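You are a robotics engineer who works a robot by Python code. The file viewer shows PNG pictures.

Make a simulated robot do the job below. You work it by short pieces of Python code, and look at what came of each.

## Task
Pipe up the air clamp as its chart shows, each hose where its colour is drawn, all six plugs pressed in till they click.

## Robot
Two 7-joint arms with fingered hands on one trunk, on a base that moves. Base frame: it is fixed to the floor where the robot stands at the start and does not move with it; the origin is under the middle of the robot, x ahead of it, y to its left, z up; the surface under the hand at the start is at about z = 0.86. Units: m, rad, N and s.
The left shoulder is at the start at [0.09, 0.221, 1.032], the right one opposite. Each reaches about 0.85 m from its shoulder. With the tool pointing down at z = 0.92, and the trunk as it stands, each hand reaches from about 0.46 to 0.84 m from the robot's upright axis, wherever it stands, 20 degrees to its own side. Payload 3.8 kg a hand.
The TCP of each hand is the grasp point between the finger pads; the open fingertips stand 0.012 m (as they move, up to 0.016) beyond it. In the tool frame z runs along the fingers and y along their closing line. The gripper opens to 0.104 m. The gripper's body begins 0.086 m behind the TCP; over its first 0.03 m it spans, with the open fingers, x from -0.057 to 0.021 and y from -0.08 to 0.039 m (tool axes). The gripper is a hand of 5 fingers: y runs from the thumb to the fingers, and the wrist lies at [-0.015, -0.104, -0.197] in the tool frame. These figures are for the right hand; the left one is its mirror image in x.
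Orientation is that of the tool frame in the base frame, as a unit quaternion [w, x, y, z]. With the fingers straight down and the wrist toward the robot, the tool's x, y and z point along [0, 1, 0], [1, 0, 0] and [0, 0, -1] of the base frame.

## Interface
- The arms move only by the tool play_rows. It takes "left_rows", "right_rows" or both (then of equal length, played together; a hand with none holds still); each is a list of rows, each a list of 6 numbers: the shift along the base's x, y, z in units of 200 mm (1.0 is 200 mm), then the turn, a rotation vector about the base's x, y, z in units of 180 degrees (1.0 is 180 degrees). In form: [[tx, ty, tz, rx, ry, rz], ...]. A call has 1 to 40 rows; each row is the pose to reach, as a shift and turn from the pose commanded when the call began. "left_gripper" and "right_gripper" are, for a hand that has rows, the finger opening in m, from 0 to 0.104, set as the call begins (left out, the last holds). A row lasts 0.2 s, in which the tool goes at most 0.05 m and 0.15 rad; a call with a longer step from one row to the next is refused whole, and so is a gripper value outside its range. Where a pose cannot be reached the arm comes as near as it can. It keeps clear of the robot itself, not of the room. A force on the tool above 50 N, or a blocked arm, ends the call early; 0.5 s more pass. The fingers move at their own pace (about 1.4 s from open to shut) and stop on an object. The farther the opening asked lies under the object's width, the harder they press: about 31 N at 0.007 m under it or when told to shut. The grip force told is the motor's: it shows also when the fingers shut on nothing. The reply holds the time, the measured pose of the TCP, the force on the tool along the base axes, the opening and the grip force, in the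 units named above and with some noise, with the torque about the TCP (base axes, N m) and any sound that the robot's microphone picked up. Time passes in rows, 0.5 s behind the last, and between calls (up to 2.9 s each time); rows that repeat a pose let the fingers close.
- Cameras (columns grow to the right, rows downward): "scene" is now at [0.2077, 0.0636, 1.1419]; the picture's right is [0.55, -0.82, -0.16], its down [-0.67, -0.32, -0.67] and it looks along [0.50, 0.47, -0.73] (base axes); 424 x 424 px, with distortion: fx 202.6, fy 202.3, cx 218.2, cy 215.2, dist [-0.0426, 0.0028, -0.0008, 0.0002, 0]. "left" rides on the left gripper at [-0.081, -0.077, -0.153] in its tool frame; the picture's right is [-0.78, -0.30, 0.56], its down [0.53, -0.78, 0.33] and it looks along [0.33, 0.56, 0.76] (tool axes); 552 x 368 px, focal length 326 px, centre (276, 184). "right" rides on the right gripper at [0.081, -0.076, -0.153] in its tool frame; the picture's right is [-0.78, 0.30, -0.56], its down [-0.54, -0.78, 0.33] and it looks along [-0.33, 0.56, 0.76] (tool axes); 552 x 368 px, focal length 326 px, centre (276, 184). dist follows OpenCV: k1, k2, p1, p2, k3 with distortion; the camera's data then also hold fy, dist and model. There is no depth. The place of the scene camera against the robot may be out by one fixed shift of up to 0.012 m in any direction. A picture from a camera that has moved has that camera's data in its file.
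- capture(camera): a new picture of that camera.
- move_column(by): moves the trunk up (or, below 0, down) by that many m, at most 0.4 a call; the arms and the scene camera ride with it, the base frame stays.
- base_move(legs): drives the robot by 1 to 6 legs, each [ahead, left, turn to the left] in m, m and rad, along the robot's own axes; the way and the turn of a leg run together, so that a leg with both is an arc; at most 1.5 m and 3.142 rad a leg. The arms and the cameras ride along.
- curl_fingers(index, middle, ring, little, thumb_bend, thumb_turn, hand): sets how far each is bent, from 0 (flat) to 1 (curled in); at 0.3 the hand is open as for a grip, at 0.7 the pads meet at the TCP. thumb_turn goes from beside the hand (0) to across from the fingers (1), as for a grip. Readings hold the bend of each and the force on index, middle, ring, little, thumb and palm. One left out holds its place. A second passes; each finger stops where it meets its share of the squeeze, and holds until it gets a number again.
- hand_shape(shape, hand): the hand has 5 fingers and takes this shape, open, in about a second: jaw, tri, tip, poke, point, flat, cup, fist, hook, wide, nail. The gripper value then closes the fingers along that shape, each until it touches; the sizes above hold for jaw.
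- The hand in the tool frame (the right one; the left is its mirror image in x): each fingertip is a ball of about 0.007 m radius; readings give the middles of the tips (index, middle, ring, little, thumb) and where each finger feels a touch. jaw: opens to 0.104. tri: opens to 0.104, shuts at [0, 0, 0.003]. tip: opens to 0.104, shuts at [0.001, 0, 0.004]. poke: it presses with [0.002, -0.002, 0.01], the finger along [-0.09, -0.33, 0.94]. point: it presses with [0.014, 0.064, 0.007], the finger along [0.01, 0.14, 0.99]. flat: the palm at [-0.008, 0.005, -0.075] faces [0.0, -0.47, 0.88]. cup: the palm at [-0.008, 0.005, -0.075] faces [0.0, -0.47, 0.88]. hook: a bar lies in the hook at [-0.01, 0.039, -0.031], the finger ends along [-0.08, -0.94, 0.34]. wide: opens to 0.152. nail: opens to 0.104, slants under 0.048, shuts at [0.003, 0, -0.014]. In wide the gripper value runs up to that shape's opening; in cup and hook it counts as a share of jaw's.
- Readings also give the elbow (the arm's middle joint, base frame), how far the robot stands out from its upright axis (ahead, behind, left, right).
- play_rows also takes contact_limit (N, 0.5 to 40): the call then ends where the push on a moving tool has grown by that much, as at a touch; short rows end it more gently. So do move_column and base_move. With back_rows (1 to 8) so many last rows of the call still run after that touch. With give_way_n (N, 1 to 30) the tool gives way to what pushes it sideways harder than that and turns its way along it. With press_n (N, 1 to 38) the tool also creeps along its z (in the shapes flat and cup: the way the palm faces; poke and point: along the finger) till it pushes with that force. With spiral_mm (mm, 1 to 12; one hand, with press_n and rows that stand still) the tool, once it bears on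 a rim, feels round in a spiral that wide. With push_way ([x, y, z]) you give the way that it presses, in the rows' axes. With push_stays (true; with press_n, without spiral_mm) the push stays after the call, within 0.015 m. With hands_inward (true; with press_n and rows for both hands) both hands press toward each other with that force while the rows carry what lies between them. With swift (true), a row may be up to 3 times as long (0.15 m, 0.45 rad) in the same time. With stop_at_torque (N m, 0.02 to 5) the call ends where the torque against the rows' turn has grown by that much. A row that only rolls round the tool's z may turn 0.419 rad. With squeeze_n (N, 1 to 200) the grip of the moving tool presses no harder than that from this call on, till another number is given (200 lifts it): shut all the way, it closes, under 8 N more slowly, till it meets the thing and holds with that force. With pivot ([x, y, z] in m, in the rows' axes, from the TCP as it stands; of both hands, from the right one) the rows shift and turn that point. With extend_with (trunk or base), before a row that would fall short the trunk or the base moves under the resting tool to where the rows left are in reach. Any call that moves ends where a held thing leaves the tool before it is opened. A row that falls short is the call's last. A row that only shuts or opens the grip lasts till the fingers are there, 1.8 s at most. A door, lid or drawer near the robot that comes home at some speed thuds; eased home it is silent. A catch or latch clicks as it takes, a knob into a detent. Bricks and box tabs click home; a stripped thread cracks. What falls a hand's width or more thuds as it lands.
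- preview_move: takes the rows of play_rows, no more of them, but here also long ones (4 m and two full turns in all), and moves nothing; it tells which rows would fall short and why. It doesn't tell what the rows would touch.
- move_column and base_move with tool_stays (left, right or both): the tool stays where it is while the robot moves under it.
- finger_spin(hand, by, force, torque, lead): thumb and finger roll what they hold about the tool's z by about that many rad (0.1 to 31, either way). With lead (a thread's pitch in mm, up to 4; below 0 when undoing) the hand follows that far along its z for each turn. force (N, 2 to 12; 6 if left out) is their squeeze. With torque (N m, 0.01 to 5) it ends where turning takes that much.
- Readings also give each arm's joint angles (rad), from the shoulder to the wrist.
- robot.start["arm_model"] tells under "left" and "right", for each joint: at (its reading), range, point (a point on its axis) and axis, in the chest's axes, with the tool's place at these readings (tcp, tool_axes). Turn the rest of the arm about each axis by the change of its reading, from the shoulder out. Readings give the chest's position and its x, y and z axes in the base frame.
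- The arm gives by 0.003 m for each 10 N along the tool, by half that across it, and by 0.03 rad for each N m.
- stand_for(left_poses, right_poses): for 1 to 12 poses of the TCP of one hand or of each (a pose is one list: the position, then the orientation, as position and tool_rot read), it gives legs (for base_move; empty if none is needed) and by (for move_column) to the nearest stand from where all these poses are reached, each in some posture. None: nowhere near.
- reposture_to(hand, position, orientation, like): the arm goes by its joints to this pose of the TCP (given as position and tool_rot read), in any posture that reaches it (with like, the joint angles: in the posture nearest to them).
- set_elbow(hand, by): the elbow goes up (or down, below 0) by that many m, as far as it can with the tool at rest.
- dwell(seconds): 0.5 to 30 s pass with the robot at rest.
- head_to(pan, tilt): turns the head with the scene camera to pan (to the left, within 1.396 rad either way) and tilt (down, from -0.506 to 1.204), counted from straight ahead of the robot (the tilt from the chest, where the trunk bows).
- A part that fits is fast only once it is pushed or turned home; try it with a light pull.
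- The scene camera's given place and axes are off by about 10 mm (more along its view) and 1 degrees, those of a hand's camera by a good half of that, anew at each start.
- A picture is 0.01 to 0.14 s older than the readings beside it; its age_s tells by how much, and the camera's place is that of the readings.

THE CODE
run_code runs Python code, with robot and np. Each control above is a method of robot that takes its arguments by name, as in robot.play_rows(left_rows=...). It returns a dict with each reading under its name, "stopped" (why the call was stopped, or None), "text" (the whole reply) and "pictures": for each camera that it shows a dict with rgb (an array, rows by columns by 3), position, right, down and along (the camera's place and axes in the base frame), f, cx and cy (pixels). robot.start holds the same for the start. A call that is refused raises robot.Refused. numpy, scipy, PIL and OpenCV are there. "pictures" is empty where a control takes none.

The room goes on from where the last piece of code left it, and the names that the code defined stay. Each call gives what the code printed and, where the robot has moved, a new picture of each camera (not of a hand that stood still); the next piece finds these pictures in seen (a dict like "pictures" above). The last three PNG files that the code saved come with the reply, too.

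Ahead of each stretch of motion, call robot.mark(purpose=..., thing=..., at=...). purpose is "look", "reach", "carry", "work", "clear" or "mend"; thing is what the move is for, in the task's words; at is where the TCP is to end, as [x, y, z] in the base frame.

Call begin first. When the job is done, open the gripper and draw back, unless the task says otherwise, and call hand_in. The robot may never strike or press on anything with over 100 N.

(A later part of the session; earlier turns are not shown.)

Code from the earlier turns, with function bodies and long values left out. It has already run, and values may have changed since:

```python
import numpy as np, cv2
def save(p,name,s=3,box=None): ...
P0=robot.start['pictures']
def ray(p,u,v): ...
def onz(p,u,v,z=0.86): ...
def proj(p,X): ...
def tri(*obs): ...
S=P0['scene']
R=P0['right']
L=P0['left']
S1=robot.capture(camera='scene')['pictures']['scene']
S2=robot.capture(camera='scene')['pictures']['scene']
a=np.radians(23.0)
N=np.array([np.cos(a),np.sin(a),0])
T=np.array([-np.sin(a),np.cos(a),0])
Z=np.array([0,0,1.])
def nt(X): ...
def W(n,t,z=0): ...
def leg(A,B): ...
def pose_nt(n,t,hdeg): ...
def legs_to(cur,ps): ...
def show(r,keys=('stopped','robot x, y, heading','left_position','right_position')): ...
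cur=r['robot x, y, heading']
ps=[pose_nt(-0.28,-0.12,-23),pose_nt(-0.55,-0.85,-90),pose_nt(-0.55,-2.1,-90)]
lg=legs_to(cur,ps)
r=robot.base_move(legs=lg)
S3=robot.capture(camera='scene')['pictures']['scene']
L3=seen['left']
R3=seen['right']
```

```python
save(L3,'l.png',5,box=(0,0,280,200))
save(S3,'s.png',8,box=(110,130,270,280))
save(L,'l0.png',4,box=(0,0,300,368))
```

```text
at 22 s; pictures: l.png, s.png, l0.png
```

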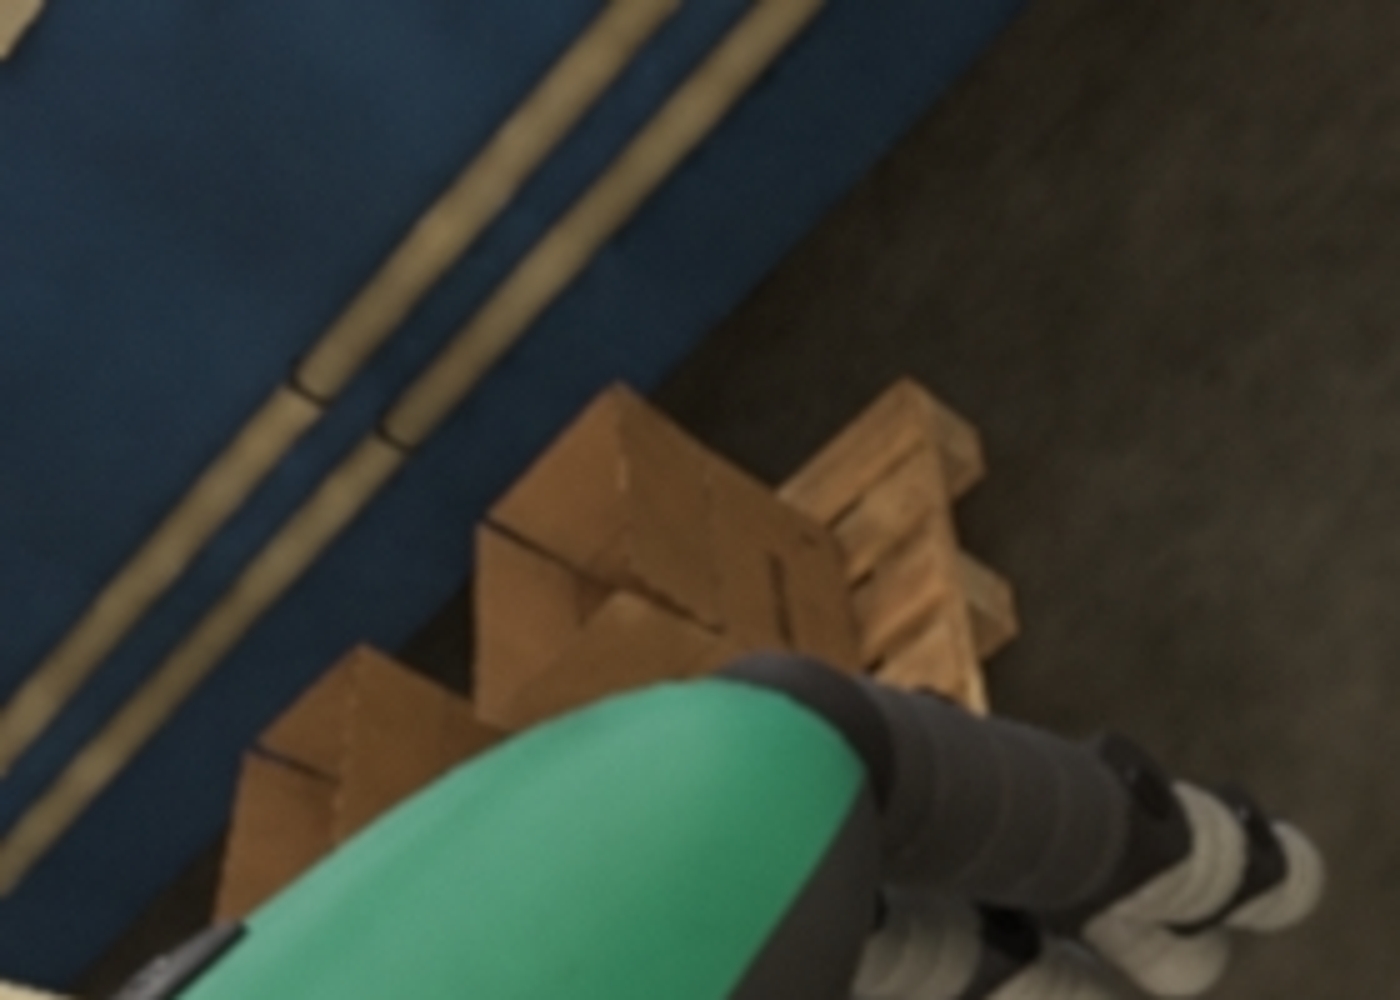

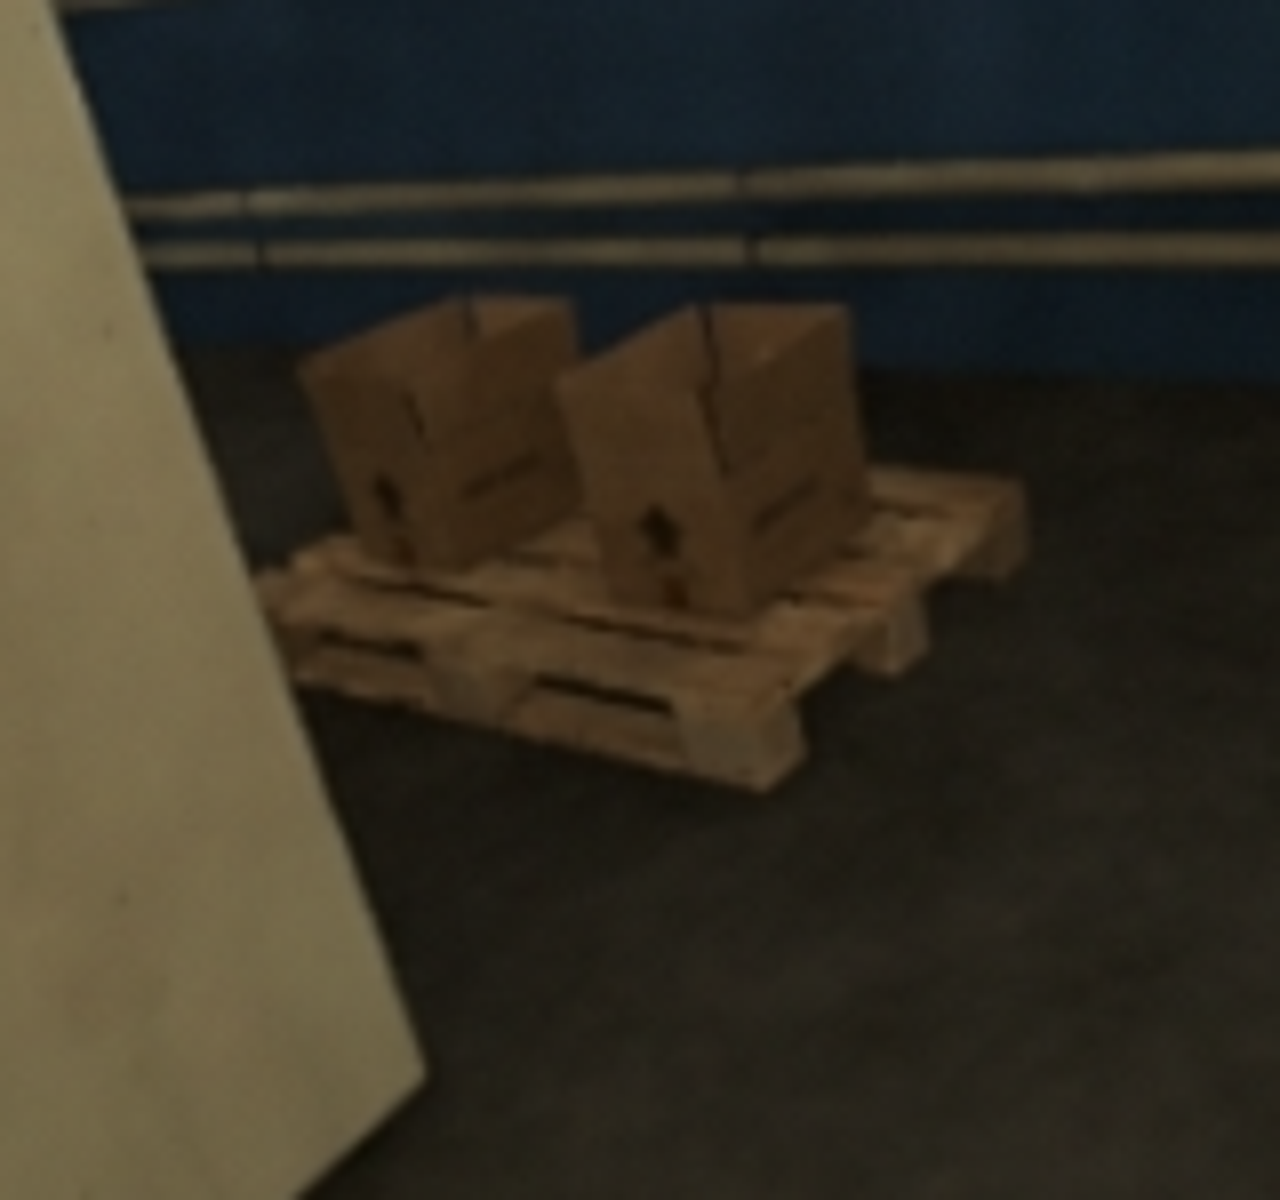

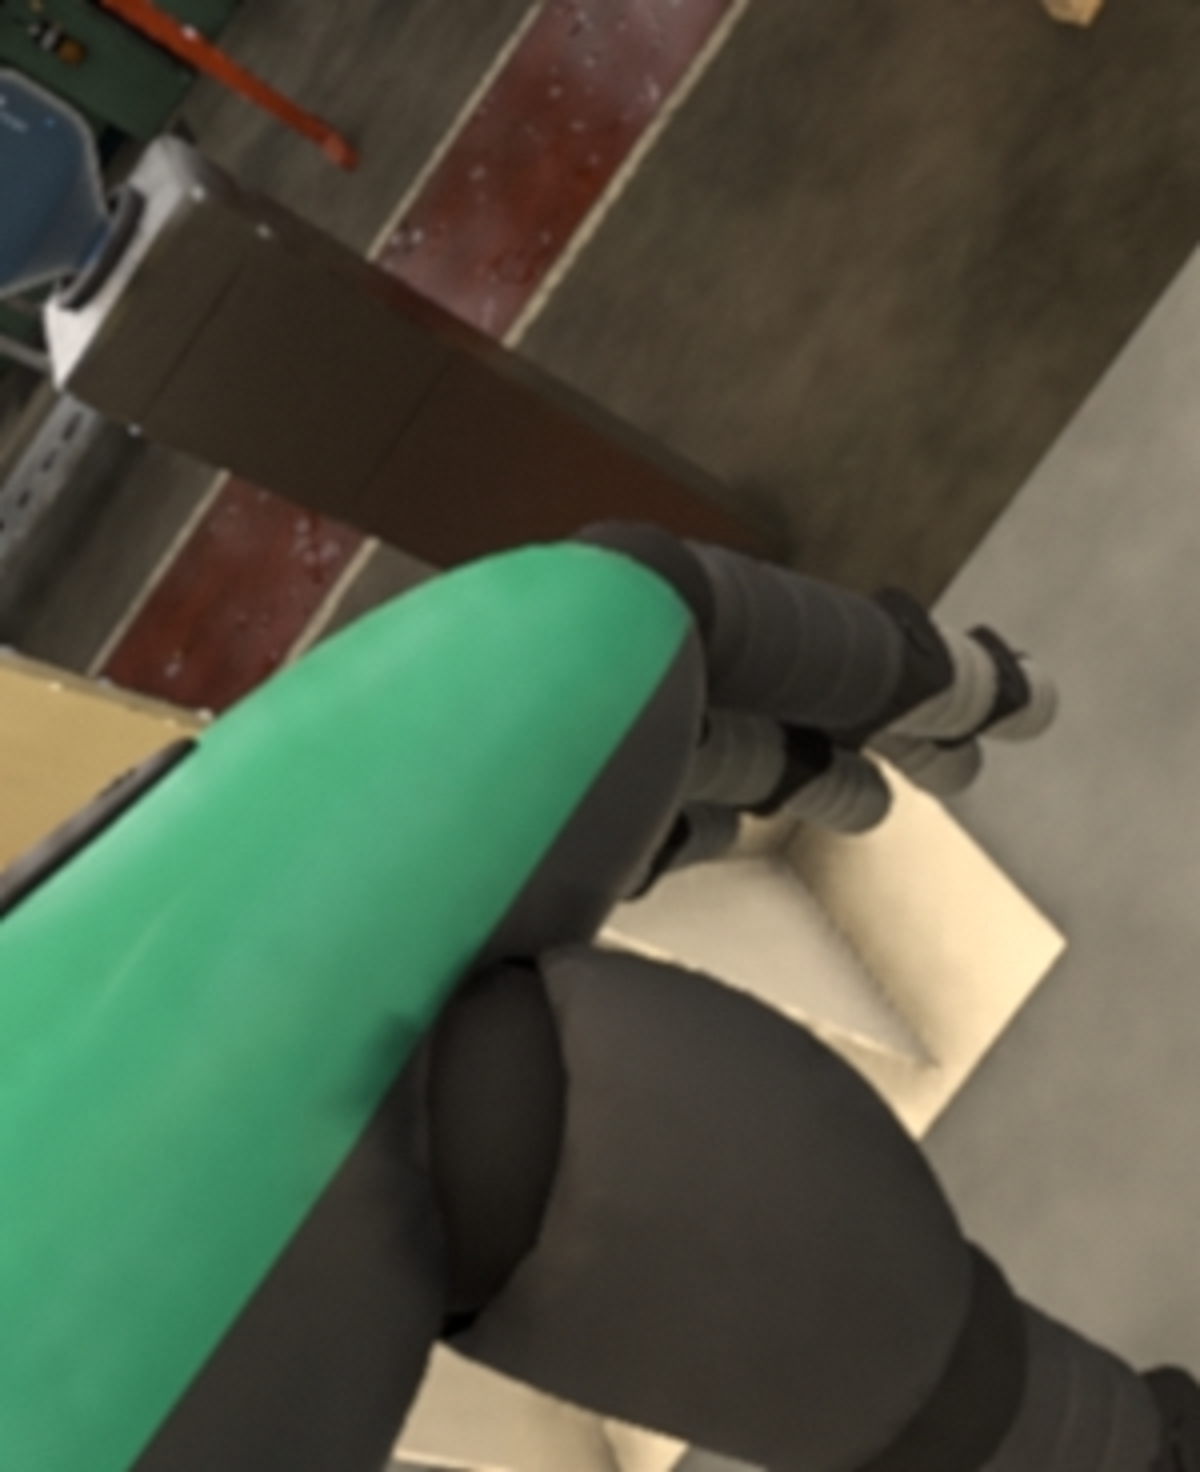

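```python
print('wall L3',nt(onz(L3,1030/5,0,0)),nt(onz(L3,660/5,388/5,0)),nt(onz(L3,80/5,985/5,0)))
print('pal L3 far top',nt(onz(L3,908/5,378/5,0.144)),'far bot',nt(onz(L3,975/5,430/5,0)),nt(onz(L3,985/5,468/5,0)),'mid',nt(onz(L3,1008/5,585/5,0)),nt(onz(L3,1018/5,635/5,0)))
f=lambda u,v,z: nt(onz(S3,110+u/8,130+v/8,z))
print('wall S3',f(200,347,0),f(870,368,0),f(1270,385,0))
print('pal S3',f(765,793,0),f(1030,555,0),f(1020,480,.144),f(755,712,.144))
def az(p,u,v):
    o,d=ray(p,u,v); return nt(o)[:2],np.degrees(np.arctan2(d@T,d@N)),np.degrees(np.arcsin(d[2]))
print('part right',az(S,390/3,10/3),az(S,485/3,290/3),az(S2,997/3,120/3),az(S2,1012/3,270/3),az(L,5/4,650/4),az(L,205/4,715/4))
print('part left',az(S2,608/3,500/3),az(S2,635/3,595/3))
print('pillar',az(S2,400/3,585/3),az(S2,458/3,565/3),az(S2,240/3,180/3),az(S2,310/3,175/3))
print('bucket',az(S,535/3,318/3),az(S2,1112/3,570/3))
print('part top',az(S2,990/3,118/3),az(S2,660/3,318/3))
print('machine',az(S2,355/3,720/3),nt(onz(S2,358/3,718/3,0)))
save(S2,'s.png',7,box=(70,120,250,280))
```

```text
wall L3 [ 0.398  -5.5096  0.    ] [ 1.4511 -5.4801  0.    ] [ 3.7117 -5.459   0.    ]
pal L3 far top [ 0.7345 -4.5953  0.144 ] far bot [ 0.7429 -4.6105  0.    ] [ 0.7425 -4.5156  0.    ] mid [ 0.7543 -4.2586  0.    ] [ 0.7586 -4.1571  0.    ]
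wall S3 [ 4.0553 -5.5029  0.    ] [ 1.5528 -5.518   0.    ] [ 0.5683 -5.5091  0.    ]
pal S3 [ 0.7379 -3.8364  0.    ] [ 0.7076 -4.6315  0.    ] [ 0.7064 -4.6234  0.144 ] [ 0.7127 -3.821   0.144 ]
part right (array([ 0.216 , -0.0226]), np.float64(27.52878471416751), np.float64(3.200072378104445)) (array([ 0.216 , -0.0226]), np.float64(27.306661934149588), np.float64(-13.616029161457353)) (array([0.186 , 0.0491]), np.float64(25.569638403730426), np.float64(14.935092163453904)) (array([0.186 , 0.0491]), np.float64(25.85033443609012), np.float64(5.56723840434784)) (array([0.4292, 0.2287]), np.float64(25.090764345860013), np.float64(-11.868351428139665)) (array([0.4292, 0.2287]), np.float64(25.122568594740613), np.float64(-17.801368196644844))
part left (array([0.186 , 0.0491]), np.float64(61.30606747209398), np.float64(-2.5023064722156922)) (array([0.186 , 0.0491]), np.float64(61.48209901863315), np.float64(-11.571496497218087))
pillar (array([0.186 , 0.0491]), np.float64(81.26541782578212), np.float64(-4.06905545308727)) (array([0.186 , 0.0491]), np.float64(76.02743995839882), np.float64(-4.012936795193891)) (array([0.186 , 0.0491]), np.float64(81.11115899346464), np.float64(26.15232939756065)) (array([0.186 , 0.0491]), np.float64(76.17323147458136), np.float64(25.832394183077774))
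bucket (array([ 0.216 , -0.0226]), np.float64(23.97627047488335), np.float64(-16.490857699523886)) (array([0.186 , 0.0491]), np.float64(21.247799083787324), np.float64(-17.63120086923248))
part top (array([0.186 , 0.0491]), np.float64(25.96892763770332), np.float64(15.219685815984645)) (array([0.186 , 0.0491]), np.float64(52.522356499228835), np.float64(10.681469282681533))
machine (array([0.186 , 0.0491]), np.float64(89.09266536924906), np.float64(-13.483559191479769)) [0.2905 5.072  0.    ]
at 22 s; pictures: s.png
```

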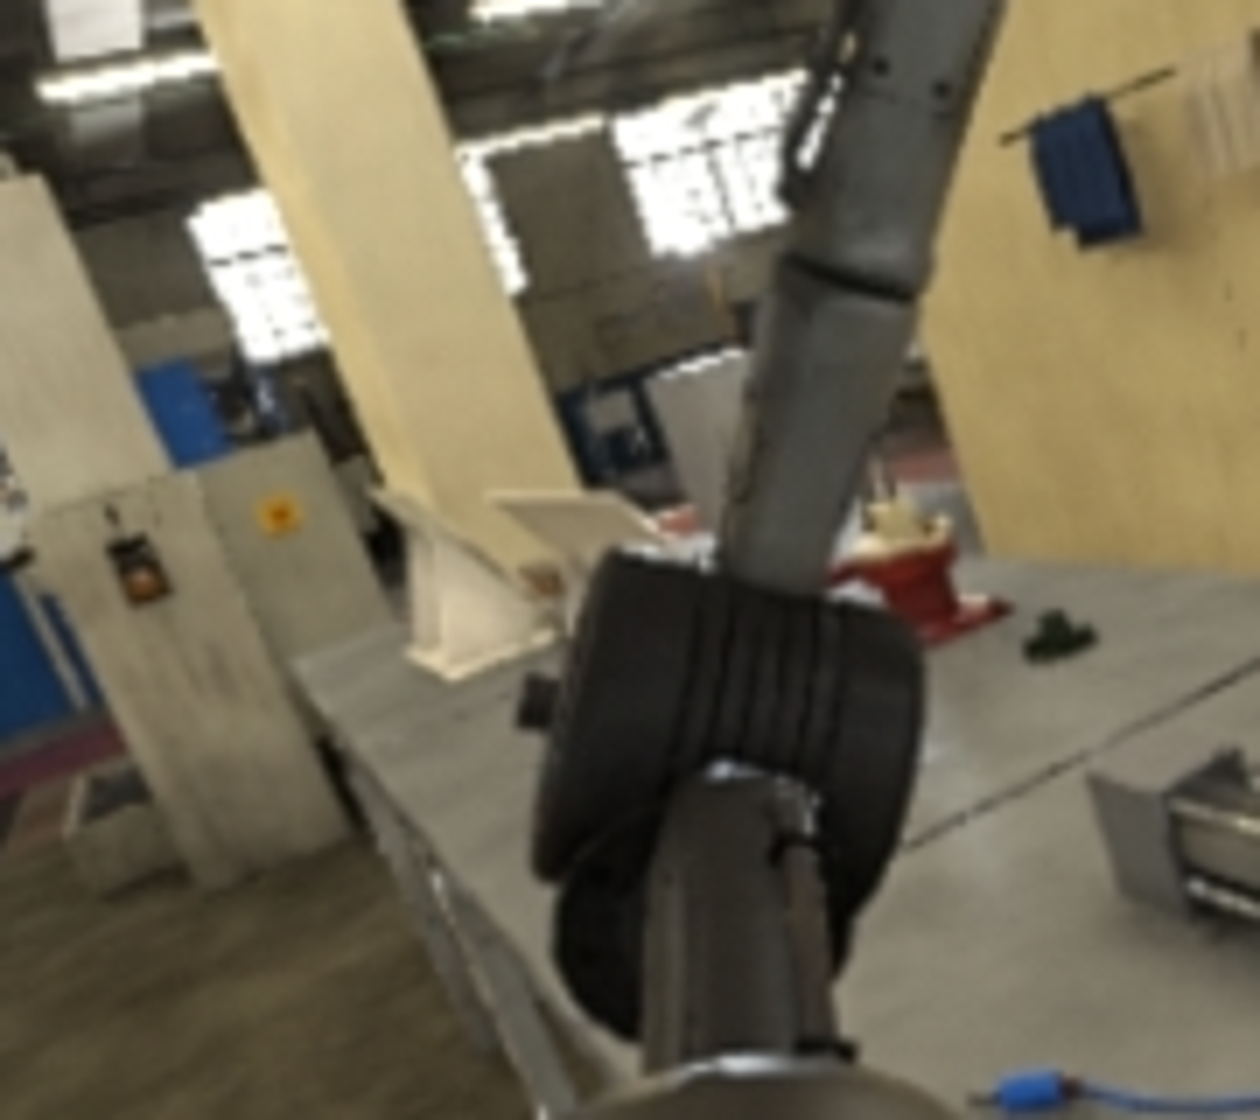

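```python
save(S,'a.png',6,box=(0,25,230,255))
save(S2,'b.png',6,box=(195,130,424,330))
save(S,'c.png',7,box=(210,90,380,270))
```

```text
at 22 s; pictures: a.png, b.png, c.png
```

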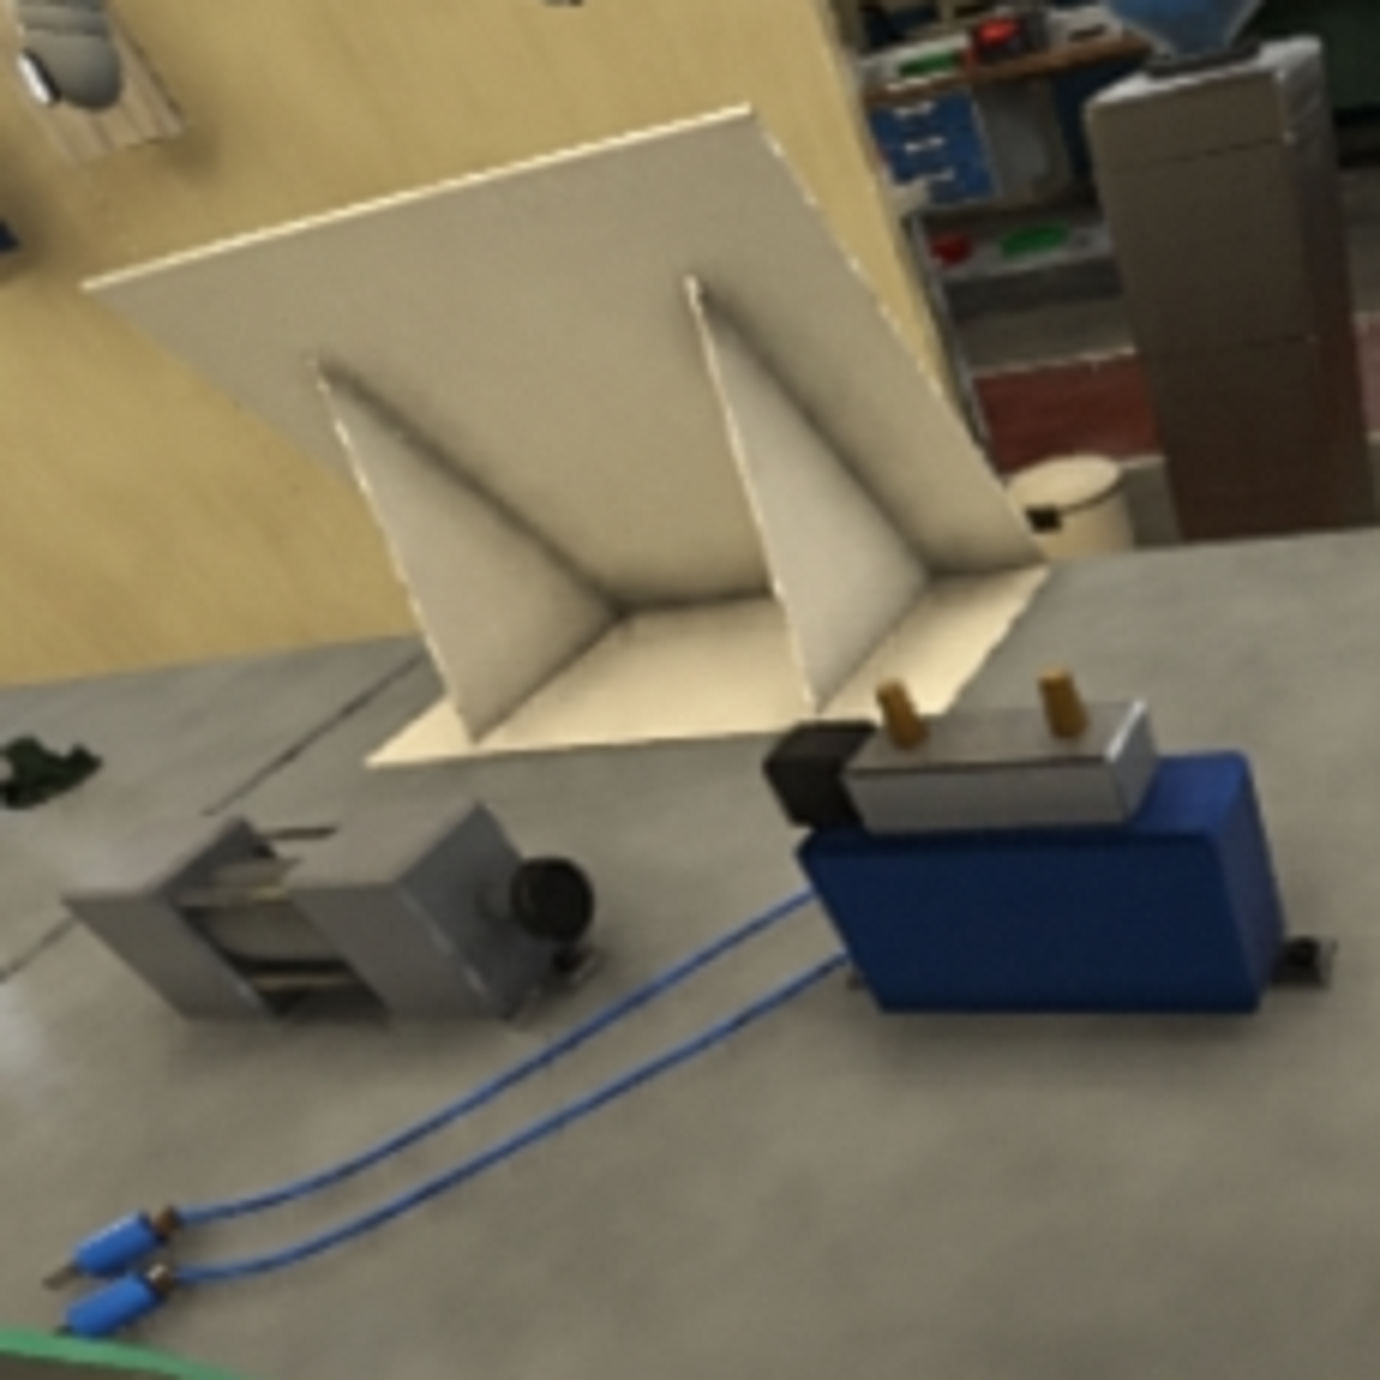

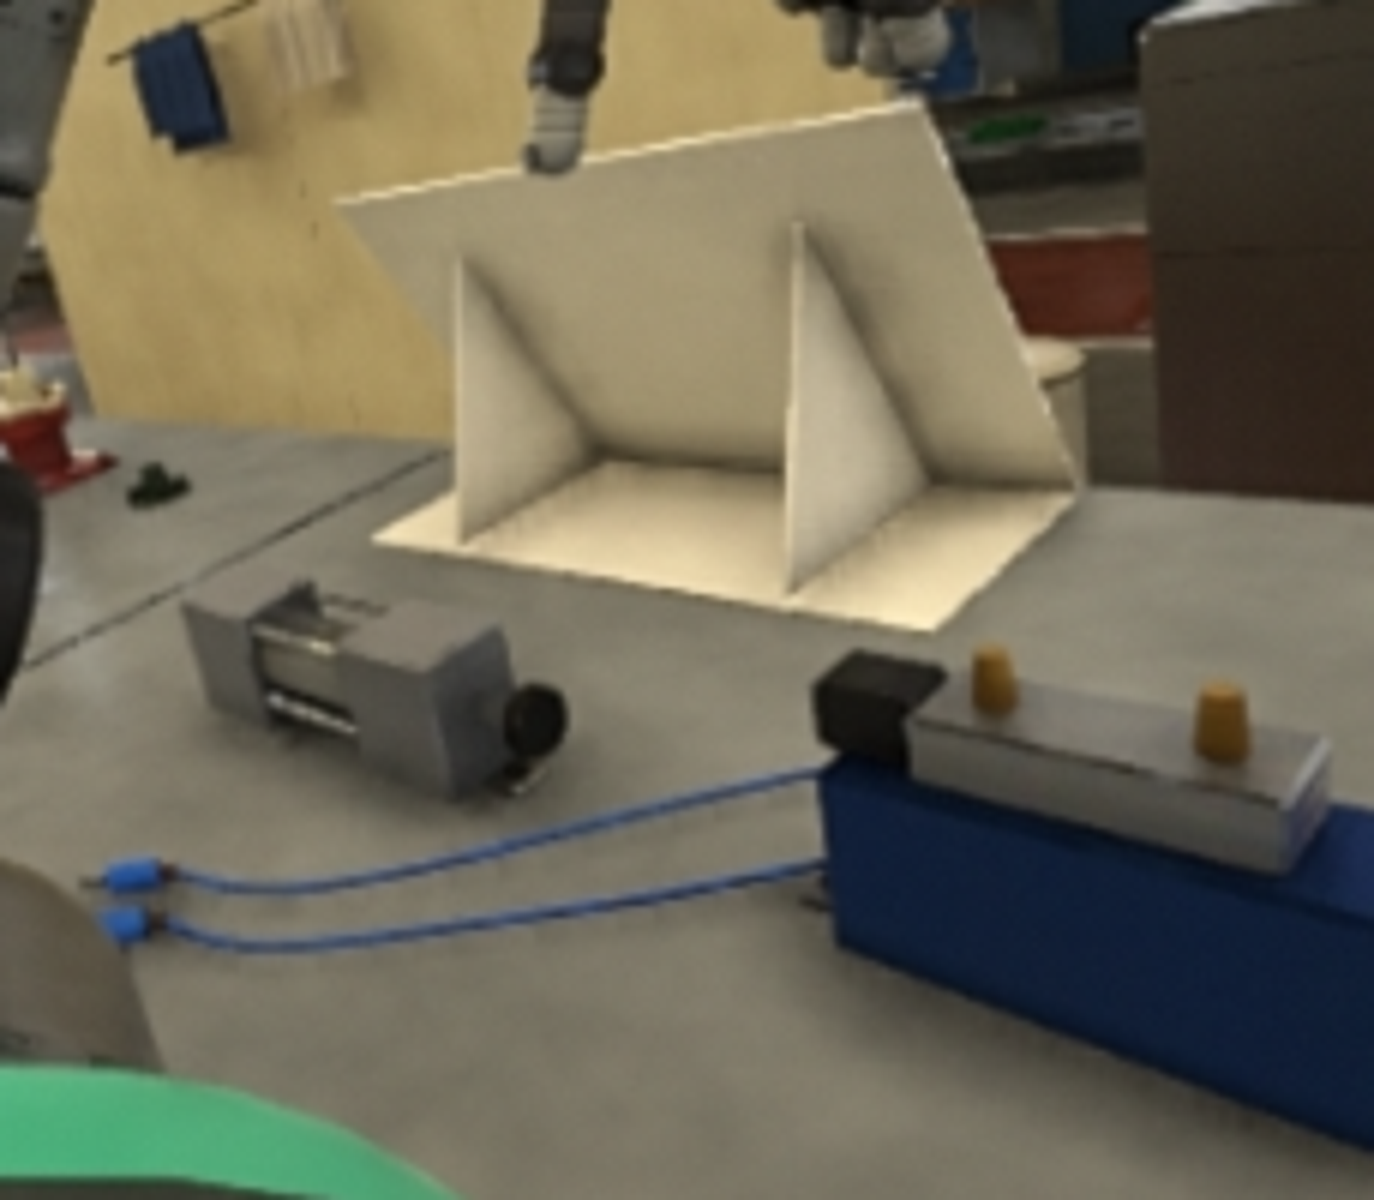

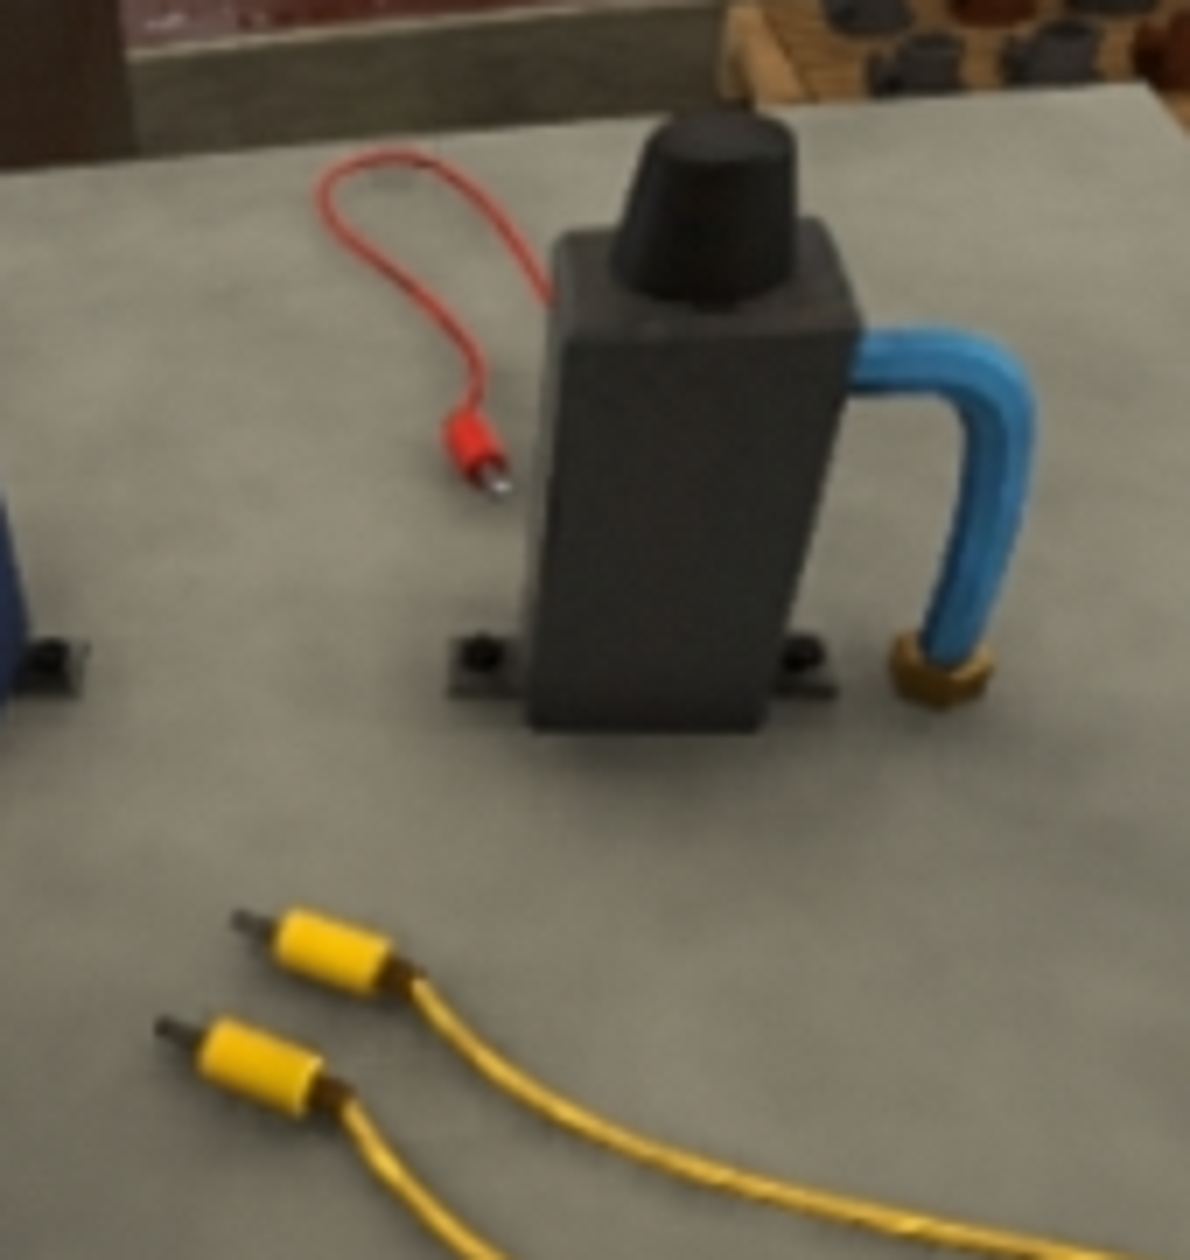

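```python
A=lambda u,v:(S,u/6-.5,25+v/6-.5)
B=lambda u,v:(S2,195+u/6-.5,130+v/6-.5)
C=lambda u,v:(S,210+u/7-.5,90+v/7-.5)
def ont(p,u,v,t):
    o,d=ray(p,u,v); return o+d*(t-o@T)/(d@T)
def onn(p,u,v,n):
    o,d=ray(p,u,v); return o+d*(n-o@N)/(d@N)
print('base BL',nt(onz(*A(367,765))),nt(onz(*B(372,541))))
print('base BR',nt(onz(*B(935,632))),nt(onz(L,1066/4,942/4)))
print('base FR',nt(onz(*A(1048,568))),nt(onz(*B(1076,495))))
tR=nt(onz(*B(935,632)))[1]; tL=nt(onz(*B(372,541)))[1]
print('top R',nt(ont(*B(918,100),tR)),nt(ont(*A(748,108),tR)),'top L',nt(ont(*B(335,203),tL)),nt(ont(*A(83,287),tL)))
print('valve bottom',nt(onz(*A(882,1012))),nt(onz(*A(1258,1010))),nt(onz(*A(1288,940))),nt(onz(*B(838,945))))
print('valve top',nt(onn(*A(805,860),.527)),nt(onn(*A(1210,835),.527)))
print('valve top L',[nt(onz(L,u/2,v/2,0.945)) for u,v in [(880,323),(972,368),(783,597)]])
print('cyl bottom',nt(onz(*A(190,1018))),nt(onz(*A(503,1018))),nt(onz(*B(445,800))),nt(onz(*B(215,708))))
print('cyl top',nt(onn(*A(65,902),.525)),nt(onn(*A(403,882),.525)),[nt(onz(*A(u,v),.92)) for u,v in [(478,803),(403,882),(243,817)]])
print('reg',nt(onz(*C(530,732))),nt(onz(*C(762,730))),nt(onn(*C(568,340),.527)),nt(onn(*C(860,325),.527)),[nt(onz(*C(u,v),1.0)) for u,v in [(557,235),(820,218)]])
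print('plug y1',nt(onz(*C(232,917),.868)),nt(onz(*C(280,935),.868)),nt(onz(*C(385,968),.868)),nt(onz(*C(418,985),.868)))
print('plug y2',nt(onz(*C(157,1022),.868)),nt(onz(*C(210,1045),.868)),nt(onz(*C(315,1087),.868)),nt(onz(*C(348,1103),.868)))
print('plug b1',nt(onz(*A(45,1283),.868)),nt(onz(*A(80,1265),.868)),nt(onz(*A(150,1228),.868)),nt(onz(*A(178,1217),.868)))
print('plug b2',nt(onz(*A(68,1325),.868)),nt(onz(*A(148,1288),.868)),nt(onz(*A(175,1277),.868)))
print('red',[nt(onz(R,u/2,v/2,.868)) for u,v in [(145,298),(142,278),(139,244),(137,234),(206,294),(202,277),(199,244),(197,235)]])
```

```text
base BL [0.7593 0.7362 0.86  ] [0.7575 0.7429 0.86  ]
base BR [0.7623 0.3347 0.86  ] [0.7674 0.3648 0.86  ]
base FR [0.9476 0.3344 0.86  ] [0.9445 0.3383 0.86  ]
top R [0.7948 0.3347 1.1186] [0.806  0.3347 1.1153] top L [0.7998 0.7429 1.1147] [0.8031 0.7429 1.1138]
valve bottom [0.5285 0.2566 0.86  ] [0.5298 0.1033 0.86  ] [0.5695 0.1001 0.86  ] [0.5287 0.2619 0.86  ]
valve top [0.527  0.2526 0.9323] [0.527  0.1031 0.936 ]
valve top L [array([0.5744, 0.129 , 0.945 ]), array([0.5217, 0.1279, 0.945 ]), array([0.5215, 0.2842, 0.945 ])]
cyl bottom [0.5253 0.64   0.86  ] [0.5249 0.4437 0.86  ] [0.5242 0.4522 0.86  ] [0.5248 0.6454 0.86  ]
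cyl top [0.525  0.6405 0.9298] [0.525  0.4366 0.9317] [array([0.6005, 0.4686, 0.92  ]), array([0.5422, 0.4621, 0.92  ]), array([0.603, 0.619, 0.92 ])]
reg [ 0.5269 -0.0535  0.86  ] [ 0.5283 -0.1146  0.86  ] [ 0.527  -0.0532  0.9774] [ 0.527  -0.1131  0.9777] [array([ 0.5302, -0.0492,  1.    ]), array([ 0.5305, -0.1013,  1.    ])]
plug y1 [0.448  0.0218 0.868 ] [0.4427 0.0093 0.868 ] [ 0.4336 -0.0166  0.868 ] [ 0.4289 -0.0245  0.868 ]
plug y2 [0.4141 0.0363 0.868 ] [0.4082 0.0228 0.868 ] [ 0.3983 -0.0023  0.868 ] [ 0.3945 -0.0099  0.868 ]
plug b1 [0.3697 0.5423 0.868 ] [0.3789 0.5331 0.868 ] [0.3979 0.5151 0.868 ] [0.4039 0.5059 0.868 ]
plug b2 [0.3537 0.5096 0.868 ] [0.372  0.4871 0.868 ] [0.3776 0.4788 0.868 ]
red [array([ 0.6473, -0.0396,  0.868 ]), array([ 0.6619, -0.0351,  0.868 ]), array([ 0.6878, -0.0286,  0.868 ]), array([ 0.6953, -0.0261,  0.868 ]), array([ 0.6607, -0.0759,  0.868 ]), array([ 0.6736, -0.0713,  0.868 ]), array([ 0.7002, -0.0651,  0.868 ]), array([ 0.7073, -0.0626,  0.868 ])]
at 22 s; pictures: none, as the robot has not moved
```

```python
from scipy.spatial.transform import Rotation as Ro
from scipy.optimize import least_squares, minimize
AM=robot.start['arm_model']
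def rod(ax,th):
    x,y,z=ax;K=np.array([[0,-z,y],[z,0,-x],[-y,x,0]]);return np.eye(3)+np.sin(th)*K+(1-np.cos(th))*K@K
_AM={h:dict(at=np.array(m['at']),pt=np.array(m['point']),ax=np.array(m['axis'])/np.linalg.norm(m['axis'],axis=1)[:,None],tcp=np.array(m['tcp']),R=Ro.from_matrix(np.array(m['tool_axes']).T).as_matrix(),rng=np.array(m['range'])) for h,m in AM.items()}
def fk(h,q,full=False):
    m=_AM[h];Rm=np.eye(3);p=np.zeros(3);pts=[];axs=[]
    for i in range(7):
        pts.append(Rm@m['pt'][i]+p);axs.append(Rm@m['ax'][i])
        Ri=rod(m['ax'][i],q[i]-m['at'][i]);pi=m['pt'][i]-Ri@m['pt'][i]
        p=Rm@pi+p;Rm=Rm@Ri
    if full: return Rm@m['tcp']+p,Rm@m['R'],np.array(pts),np.array(axs)
    return Rm@m['tcp']+p,Rm@m['R']
def q2R(q): return Ro.from_quat([q[1],q[2],q[3],q[0]]).as_matrix()
def R2q(Rm): x,y,z,w=Ro.from_matrix(Rm).as_quat(); return [float(w),float(x),float(y),float(z)]
def chest(r): return np.array(r['chest position']),np.array(r['chest axes']).T
r0=robot.start
for h in ('left','right'):
    c,Rc=chest(r0);p,Rt=fk(h,r0[h+'_joint angles']);print(c+Rc@p,r0[h+'_position'])
    c,Rc=chest(r);p,Rt=fk(h,r[h+'_joint angles']);print(c+Rc@p,r[h+'_position'], c+Rc.T@p)
CAM={}
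for h in ('left','right'):
    p=P0[h];Rt=q2R(r0[h+'_tool_rot'])
    CAM[h]=(Rt.T@(p['position']-np.array(r0[h+'_position'])),Rt.T@np.stack([p['right'],p['down'],p['along']],1));print(CAM[h])
print(r['chest axes'],r['chest position'])
```

```text
[0.3811 0.458  1.1752] [0.3822, 0.4587, 1.1745]
[ 0.88   -2.3505  1.1742] [0.88, -2.349, 1.1747] [-0.032  -1.7916  1.1648]
[0.481  0.0421 1.2046] [0.4817, 0.0413, 1.2038]
[ 0.5362 -2.6058  1.2031] [0.5362, -2.6051, 1.2025] [ 0.3523 -1.8746  1.3369]
(array([-0.0805, -0.0765, -0.1509]), array([[-0.7768,  0.5339,  0.3341],
       [-0.2946, -0.7769,  0.5565],
       [ 0.5566,  0.3338,  0.7608]]))
(array([ 0.0806, -0.0774, -0.1524]), array([[-0.7766, -0.5344, -0.3335],
       [ 0.295 , -0.7763,  0.557 ],
       [-0.5566,  0.3343,  0.7606]]))
[[0.3765, -0.8819, -0.2837], [0.9197, 0.3926, -0.0001], [0.1115, -0.2609, 0.9589]] [0.3294, -2.2275, 1.0427]
at 22 s; pictures: none, as the robot has not moved
```

```python
CH=np.array([W(.946,.335,.863),W(.946,.74,.863),W(.802,.74,1.115),W(.802,.335,1.115)])
CHc=CH.mean(0); CHn=0.868*N+0.497*Z
def chest_at(n,t,hdeg,cx,cz,pitch):
    Rz=rod([0,0,1],a+np.radians(hdeg)); return W(n,t)+Rz@np.array([cx,0,cz]),Rz@rod([0,1,0],pitch)
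def cam_of(h,p,Rt): return p+Rt@CAM[h][0],Rt@CAM[h][1]
def best_view(h,c,Rc,tries=12,seed=0):
    rg=np.random.default_rng(seed);m=_AM[h];best=None
    tgt=np.array([0.3,-0.12]) if h=='left' else np.array([-0.3,-0.12])
    def cost(q):
        p,Rt=fk(h,q);o,Rk=cam_of(h,c+Rc@p,Rc@Rt)
        d=CHc-o;D=np.linalg.norm(d);k=Rk.T@d/D
        w=np.array([*tgt,1]);w/=np.linalg.norm(w)
        return -(-(d@CHn)/D/D)+8*np.sum((k-w)**2)
    for i in range(tries):
        q0=m['rng'][:,0]+(m['rng'][:,1]-m['rng'][:,0])*rg.uniform(.2,.8,7)
        s=minimize(cost,q0,bounds=[(l+.08,u-.08) for l,u in m['rng']],method='L-BFGS-B')
        if best is None or s.fun<best.fun: best=s
    p,Rt=fk(h,best.x);o,Rk=cam_of(h,c+Rc@p,Rc@Rt)
    return best.x,nt(o),-best.fun*326*0.29,nt(c+Rc@p)
for n0 in (0.0,0.06):
  for cx,cz,pt in [(0.052,1.044,0.286),(0.03,1.2,0.15),(0.0,1.36,0.0)]:
    for hd in (0,-25):
        c,Rc=chest_at(n0,0.3,hd,cx,cz,pt);print(n0,cz,hd,best_view('left',c,Rc,5))
```

```text
0.0 1.044 0 (array([-0.8476,  2.4856,  1.5705,  0.7737, -1.3371,  1.4492, -1.4627]), array([0.7226, 0.6494, 1.2824]), np.float64(10.876949114096304), array([0.7321, 0.5789, 1.109 ]))
0.0 1.044 -25 (array([ 2.2144,  0.557 , -2.0207,  0.4868,  1.5706, -1.412 , -2.922 ]), array([0.8025, 0.5027, 1.1534]), np.float64(50.86517219934147), array([0.8911, 0.4607, 0.9938]))
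0.0 1.2 0 (array([-0.8214,  2.4856,  0.0261,  0.2244, -2.7823, -1.6796,  0.9673]), array([0.6222, 0.8708, 1.4231]), np.float64(-0.8542723639690496), array([0.6265, 0.7595, 1.2724]))
0.0 1.2 -25 (array([-1.0719,  2.4856,  0.1892,  0.699 ,  2.6021, -1.0295,  1.6757]), array([0.8579, 0.5357, 1.1178]), np.float64(280.2998582181951), array([0.809 , 0.5208, 0.9376]))
0.0 1.36 0 (array([ 1.6686,  0.0771, -2.4245,  0.1906,  2.2924, -1.2113,  1.6788]), array([0.7699, 0.5293, 1.3532]), np.float64(59.6238249335068), array([0.7474, 0.5157, 1.1677]))
0.0 1.36 -25 (array([ 1.2741,  0.3886,  1.0876,  0.1907, -1.0771, -1.1884,  1.5331]), array([0.8412, 0.5224, 1.1939]), np.float64(160.14430978261208), array([0.7979, 0.5161, 1.0118]))
0.06 1.044 0 (array([-1.0719,  2.4856,  1.5302,  0.8871, -1.2672,  1.2679, -1.4464]), array([0.8215, 0.6048, 1.1393]), np.float64(90.47914710119677), array([0.8095, 0.5258, 0.9699]))
0.06 1.044 -25 (array([ 1.748 ,  0.4362,  0.6685,  0.4563, -1.5131, -1.7989,  0.1624]), array([0.874 , 0.5375, 0.989 ]), np.float64(14915072407.204876), array([0.7673, 0.6787, 0.9275]))
0.06 1.2 0 (array([-0.9284,  2.4856,  0.1447,  0.4289, -2.7823, -1.5454,  0.9137]), array([0.7303, 0.84  , 1.3118]), np.float64(15.052695245098773), array([0.7141, 0.7133, 1.1748]))
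0.06 1.2 -25 (array([ 1.5168,  0.6059, -1.8658,  0.3934,  2.2307,  0.1358, -2.9209]), array([0.874 , 0.5375, 0.9891]), np.float64(221025.88584874285), array([1.0398, 0.4581, 1.0253]))
0.06 1.36 0 (array([-1.0719,  2.4856,  0.906 ,  0.9841,  2.1502, -1.2079,  1.6885]), array([0.7579, 0.6311, 1.4377]), np.float64(51.667773328728536), array([0.7276, 0.5845, 1.2588]))
0.06 1.36 -25 (array([ 1.124 ,  0.3661,  1.418 ,  0.1907, -1.3315, -1.0919,  1.5282]), array([0.8671, 0.5303, 1.0865]), np.float64(418.03560206262847), array([0.8076, 0.5236, 0.909 ]))
at 22 s; pictures: none, as the robot has not moved
```

```python
cur=r['robot x, y, heading']
ps=[pose_nt(-0.56,-0.85,-90),pose_nt(-0.36,0.25,-40),pose_nt(-0.01,0.40,-25)]
lg=legs_to(cur,ps);print(lg)
for l,p0 in zip(lg,[cur]+ps[:-1]):
    q=np.array(p0,float);tr=[]
    for i in range(20):
        c_,s_=np.cos(q[2]+l[2]/40),np.sin(q[2]+l[2]/40);q+=np.array([c_*l[0]-s_*l[1],s_*l[0]+c_*l[1],l[2]])/20
        if i%5==4: tr.append(nt(q[:2]))
    print(tr)
robot.mark(purpose="look",thing="chart",at=list(W(0.53,0.66,1.40)))
r=robot.base_move(legs=lg)
show(r,('stopped','cut short','robot x, y, heading','chest position','stands out')); print(nt(r['robot x, y, heading'][:2]),np.degrees(r['robot x, y, heading'][2]-a))
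r=robot.move_column(by=0.22)
print(r['text'])
r=robot.head_to(pan=0.25,tilt=0.8)
S4=robot.capture(camera='scene')['pictures']['scene']
save(S4,'s.png',3)
```

```text
[[-1.2745859204322894, 0.004958524172451652, -0.0013705988362007204], [-0.9420229687544267, 0.6671090772719213, 0.8726646259971647], [0.21520612158783228, 0.31546370583983563, 0.2617993877991496]]
[array([-0.5632, -1.8059]), array([-0.5623, -1.4873]), array([-0.5612, -1.1686]), array([-0.56, -0.85])]
[array([-0.4201, -0.5982]), array([-0.3381, -0.3221]), array([-0.3177, -0.0348]), array([-0.36  ,  0.2501])]
[array([-0.269 ,  0.2788]), array([-0.1801,  0.3135]), array([-0.0936,  0.354 ]), array([-0.01,  0.4 ])]
stopped None
cut short leg 2
robot x, y, heading [-0.248, 0.3901, 0.042]
chest position [-0.1951, 0.3872, 1.0424]
stands out [0.557, 0.377, 0.566, 0.331]
[-0.0759  0.456 ] -20.593577260450544
clock: 41.2
left_position: [0.1167, 0.8592, 1.3938]
left_tool_rot: [0.001, 0.693, 0.721, 0.002]
left_contact_force: [-0.9, -0.1, 0.7]
left_torque: [-0.01, 0.03, 0.01]
left_opening: 0.1037
left_grasp_force: 0.1
left_shape: jaw
left_bend: [0.3, 0.3, 0.3, 0.3, 0.3, 0.97]
left_finger forces: [0.1, 0.1, 0.0, 0.1, 0.0, 0.0]
left_fingertips: [[-0.0066, 0.0582, 0.0038], [0.0104, 0.0589, 0.0044], [0.0287, 0.0597, -0.0004], [0.0427, 0.0568, -0.0192], [0.0004, -0.0588, 0.0021]]
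left_joint angles: [0.278, 1.916, 0.426, 1.573, 1.885, -1.567, 0.141]
left_elbow: [-0.2467, 0.876, 1.3886]
right_position: [0.2316, 0.4472, 1.4231]
right_tool_rot: [0.0, 0.693, 0.721, 0.0]
right_contact_force: [0.0, -0.8, -0.3]
right_torque: [0.01, -0.03, -0.03]
right_opening: 0.1038
right_grasp_force: 0.1
right_shape: jaw
right_bend: [0.3, 0.3, 0.3, 0.3, 0.3, 0.97]
right_finger forces: [0.0, 0.0, 0.0, 0.0, 0.0, 0.0]
right_fingertips: [[0.0064, 0.0571, 0.0029], [-0.011, 0.0594, 0.004], [-0.0284, 0.0582, 0.0002], [-0.0433, 0.0574, -0.019], [0.0001, -0.0588, 0.0023]]
right_joint angles: [2.234, 0.119, -1.337, 1.124, -1.689, 1.772, -2.152]
right_elbow: [0.0159, 0.1705, 1.4476]
trunk travel left (down, up): [-0.345, 0.111]
robot x, y, heading: [-0.248, 0.39, 0.04]
stands out: [0.558, 0.377, 0.557, 0.331]
chest position: [-0.2659, 0.3868, 1.2737]
chest axes: [[0.9986, 0.0391, -0.0354], [-0.0391, 0.9992, -0.0002], [0.0354, 0.0016, 0.9994]]
head pan, tilt: [0.55, 0.25]
at 43 s; pictures: scene, right, left, s.png
```

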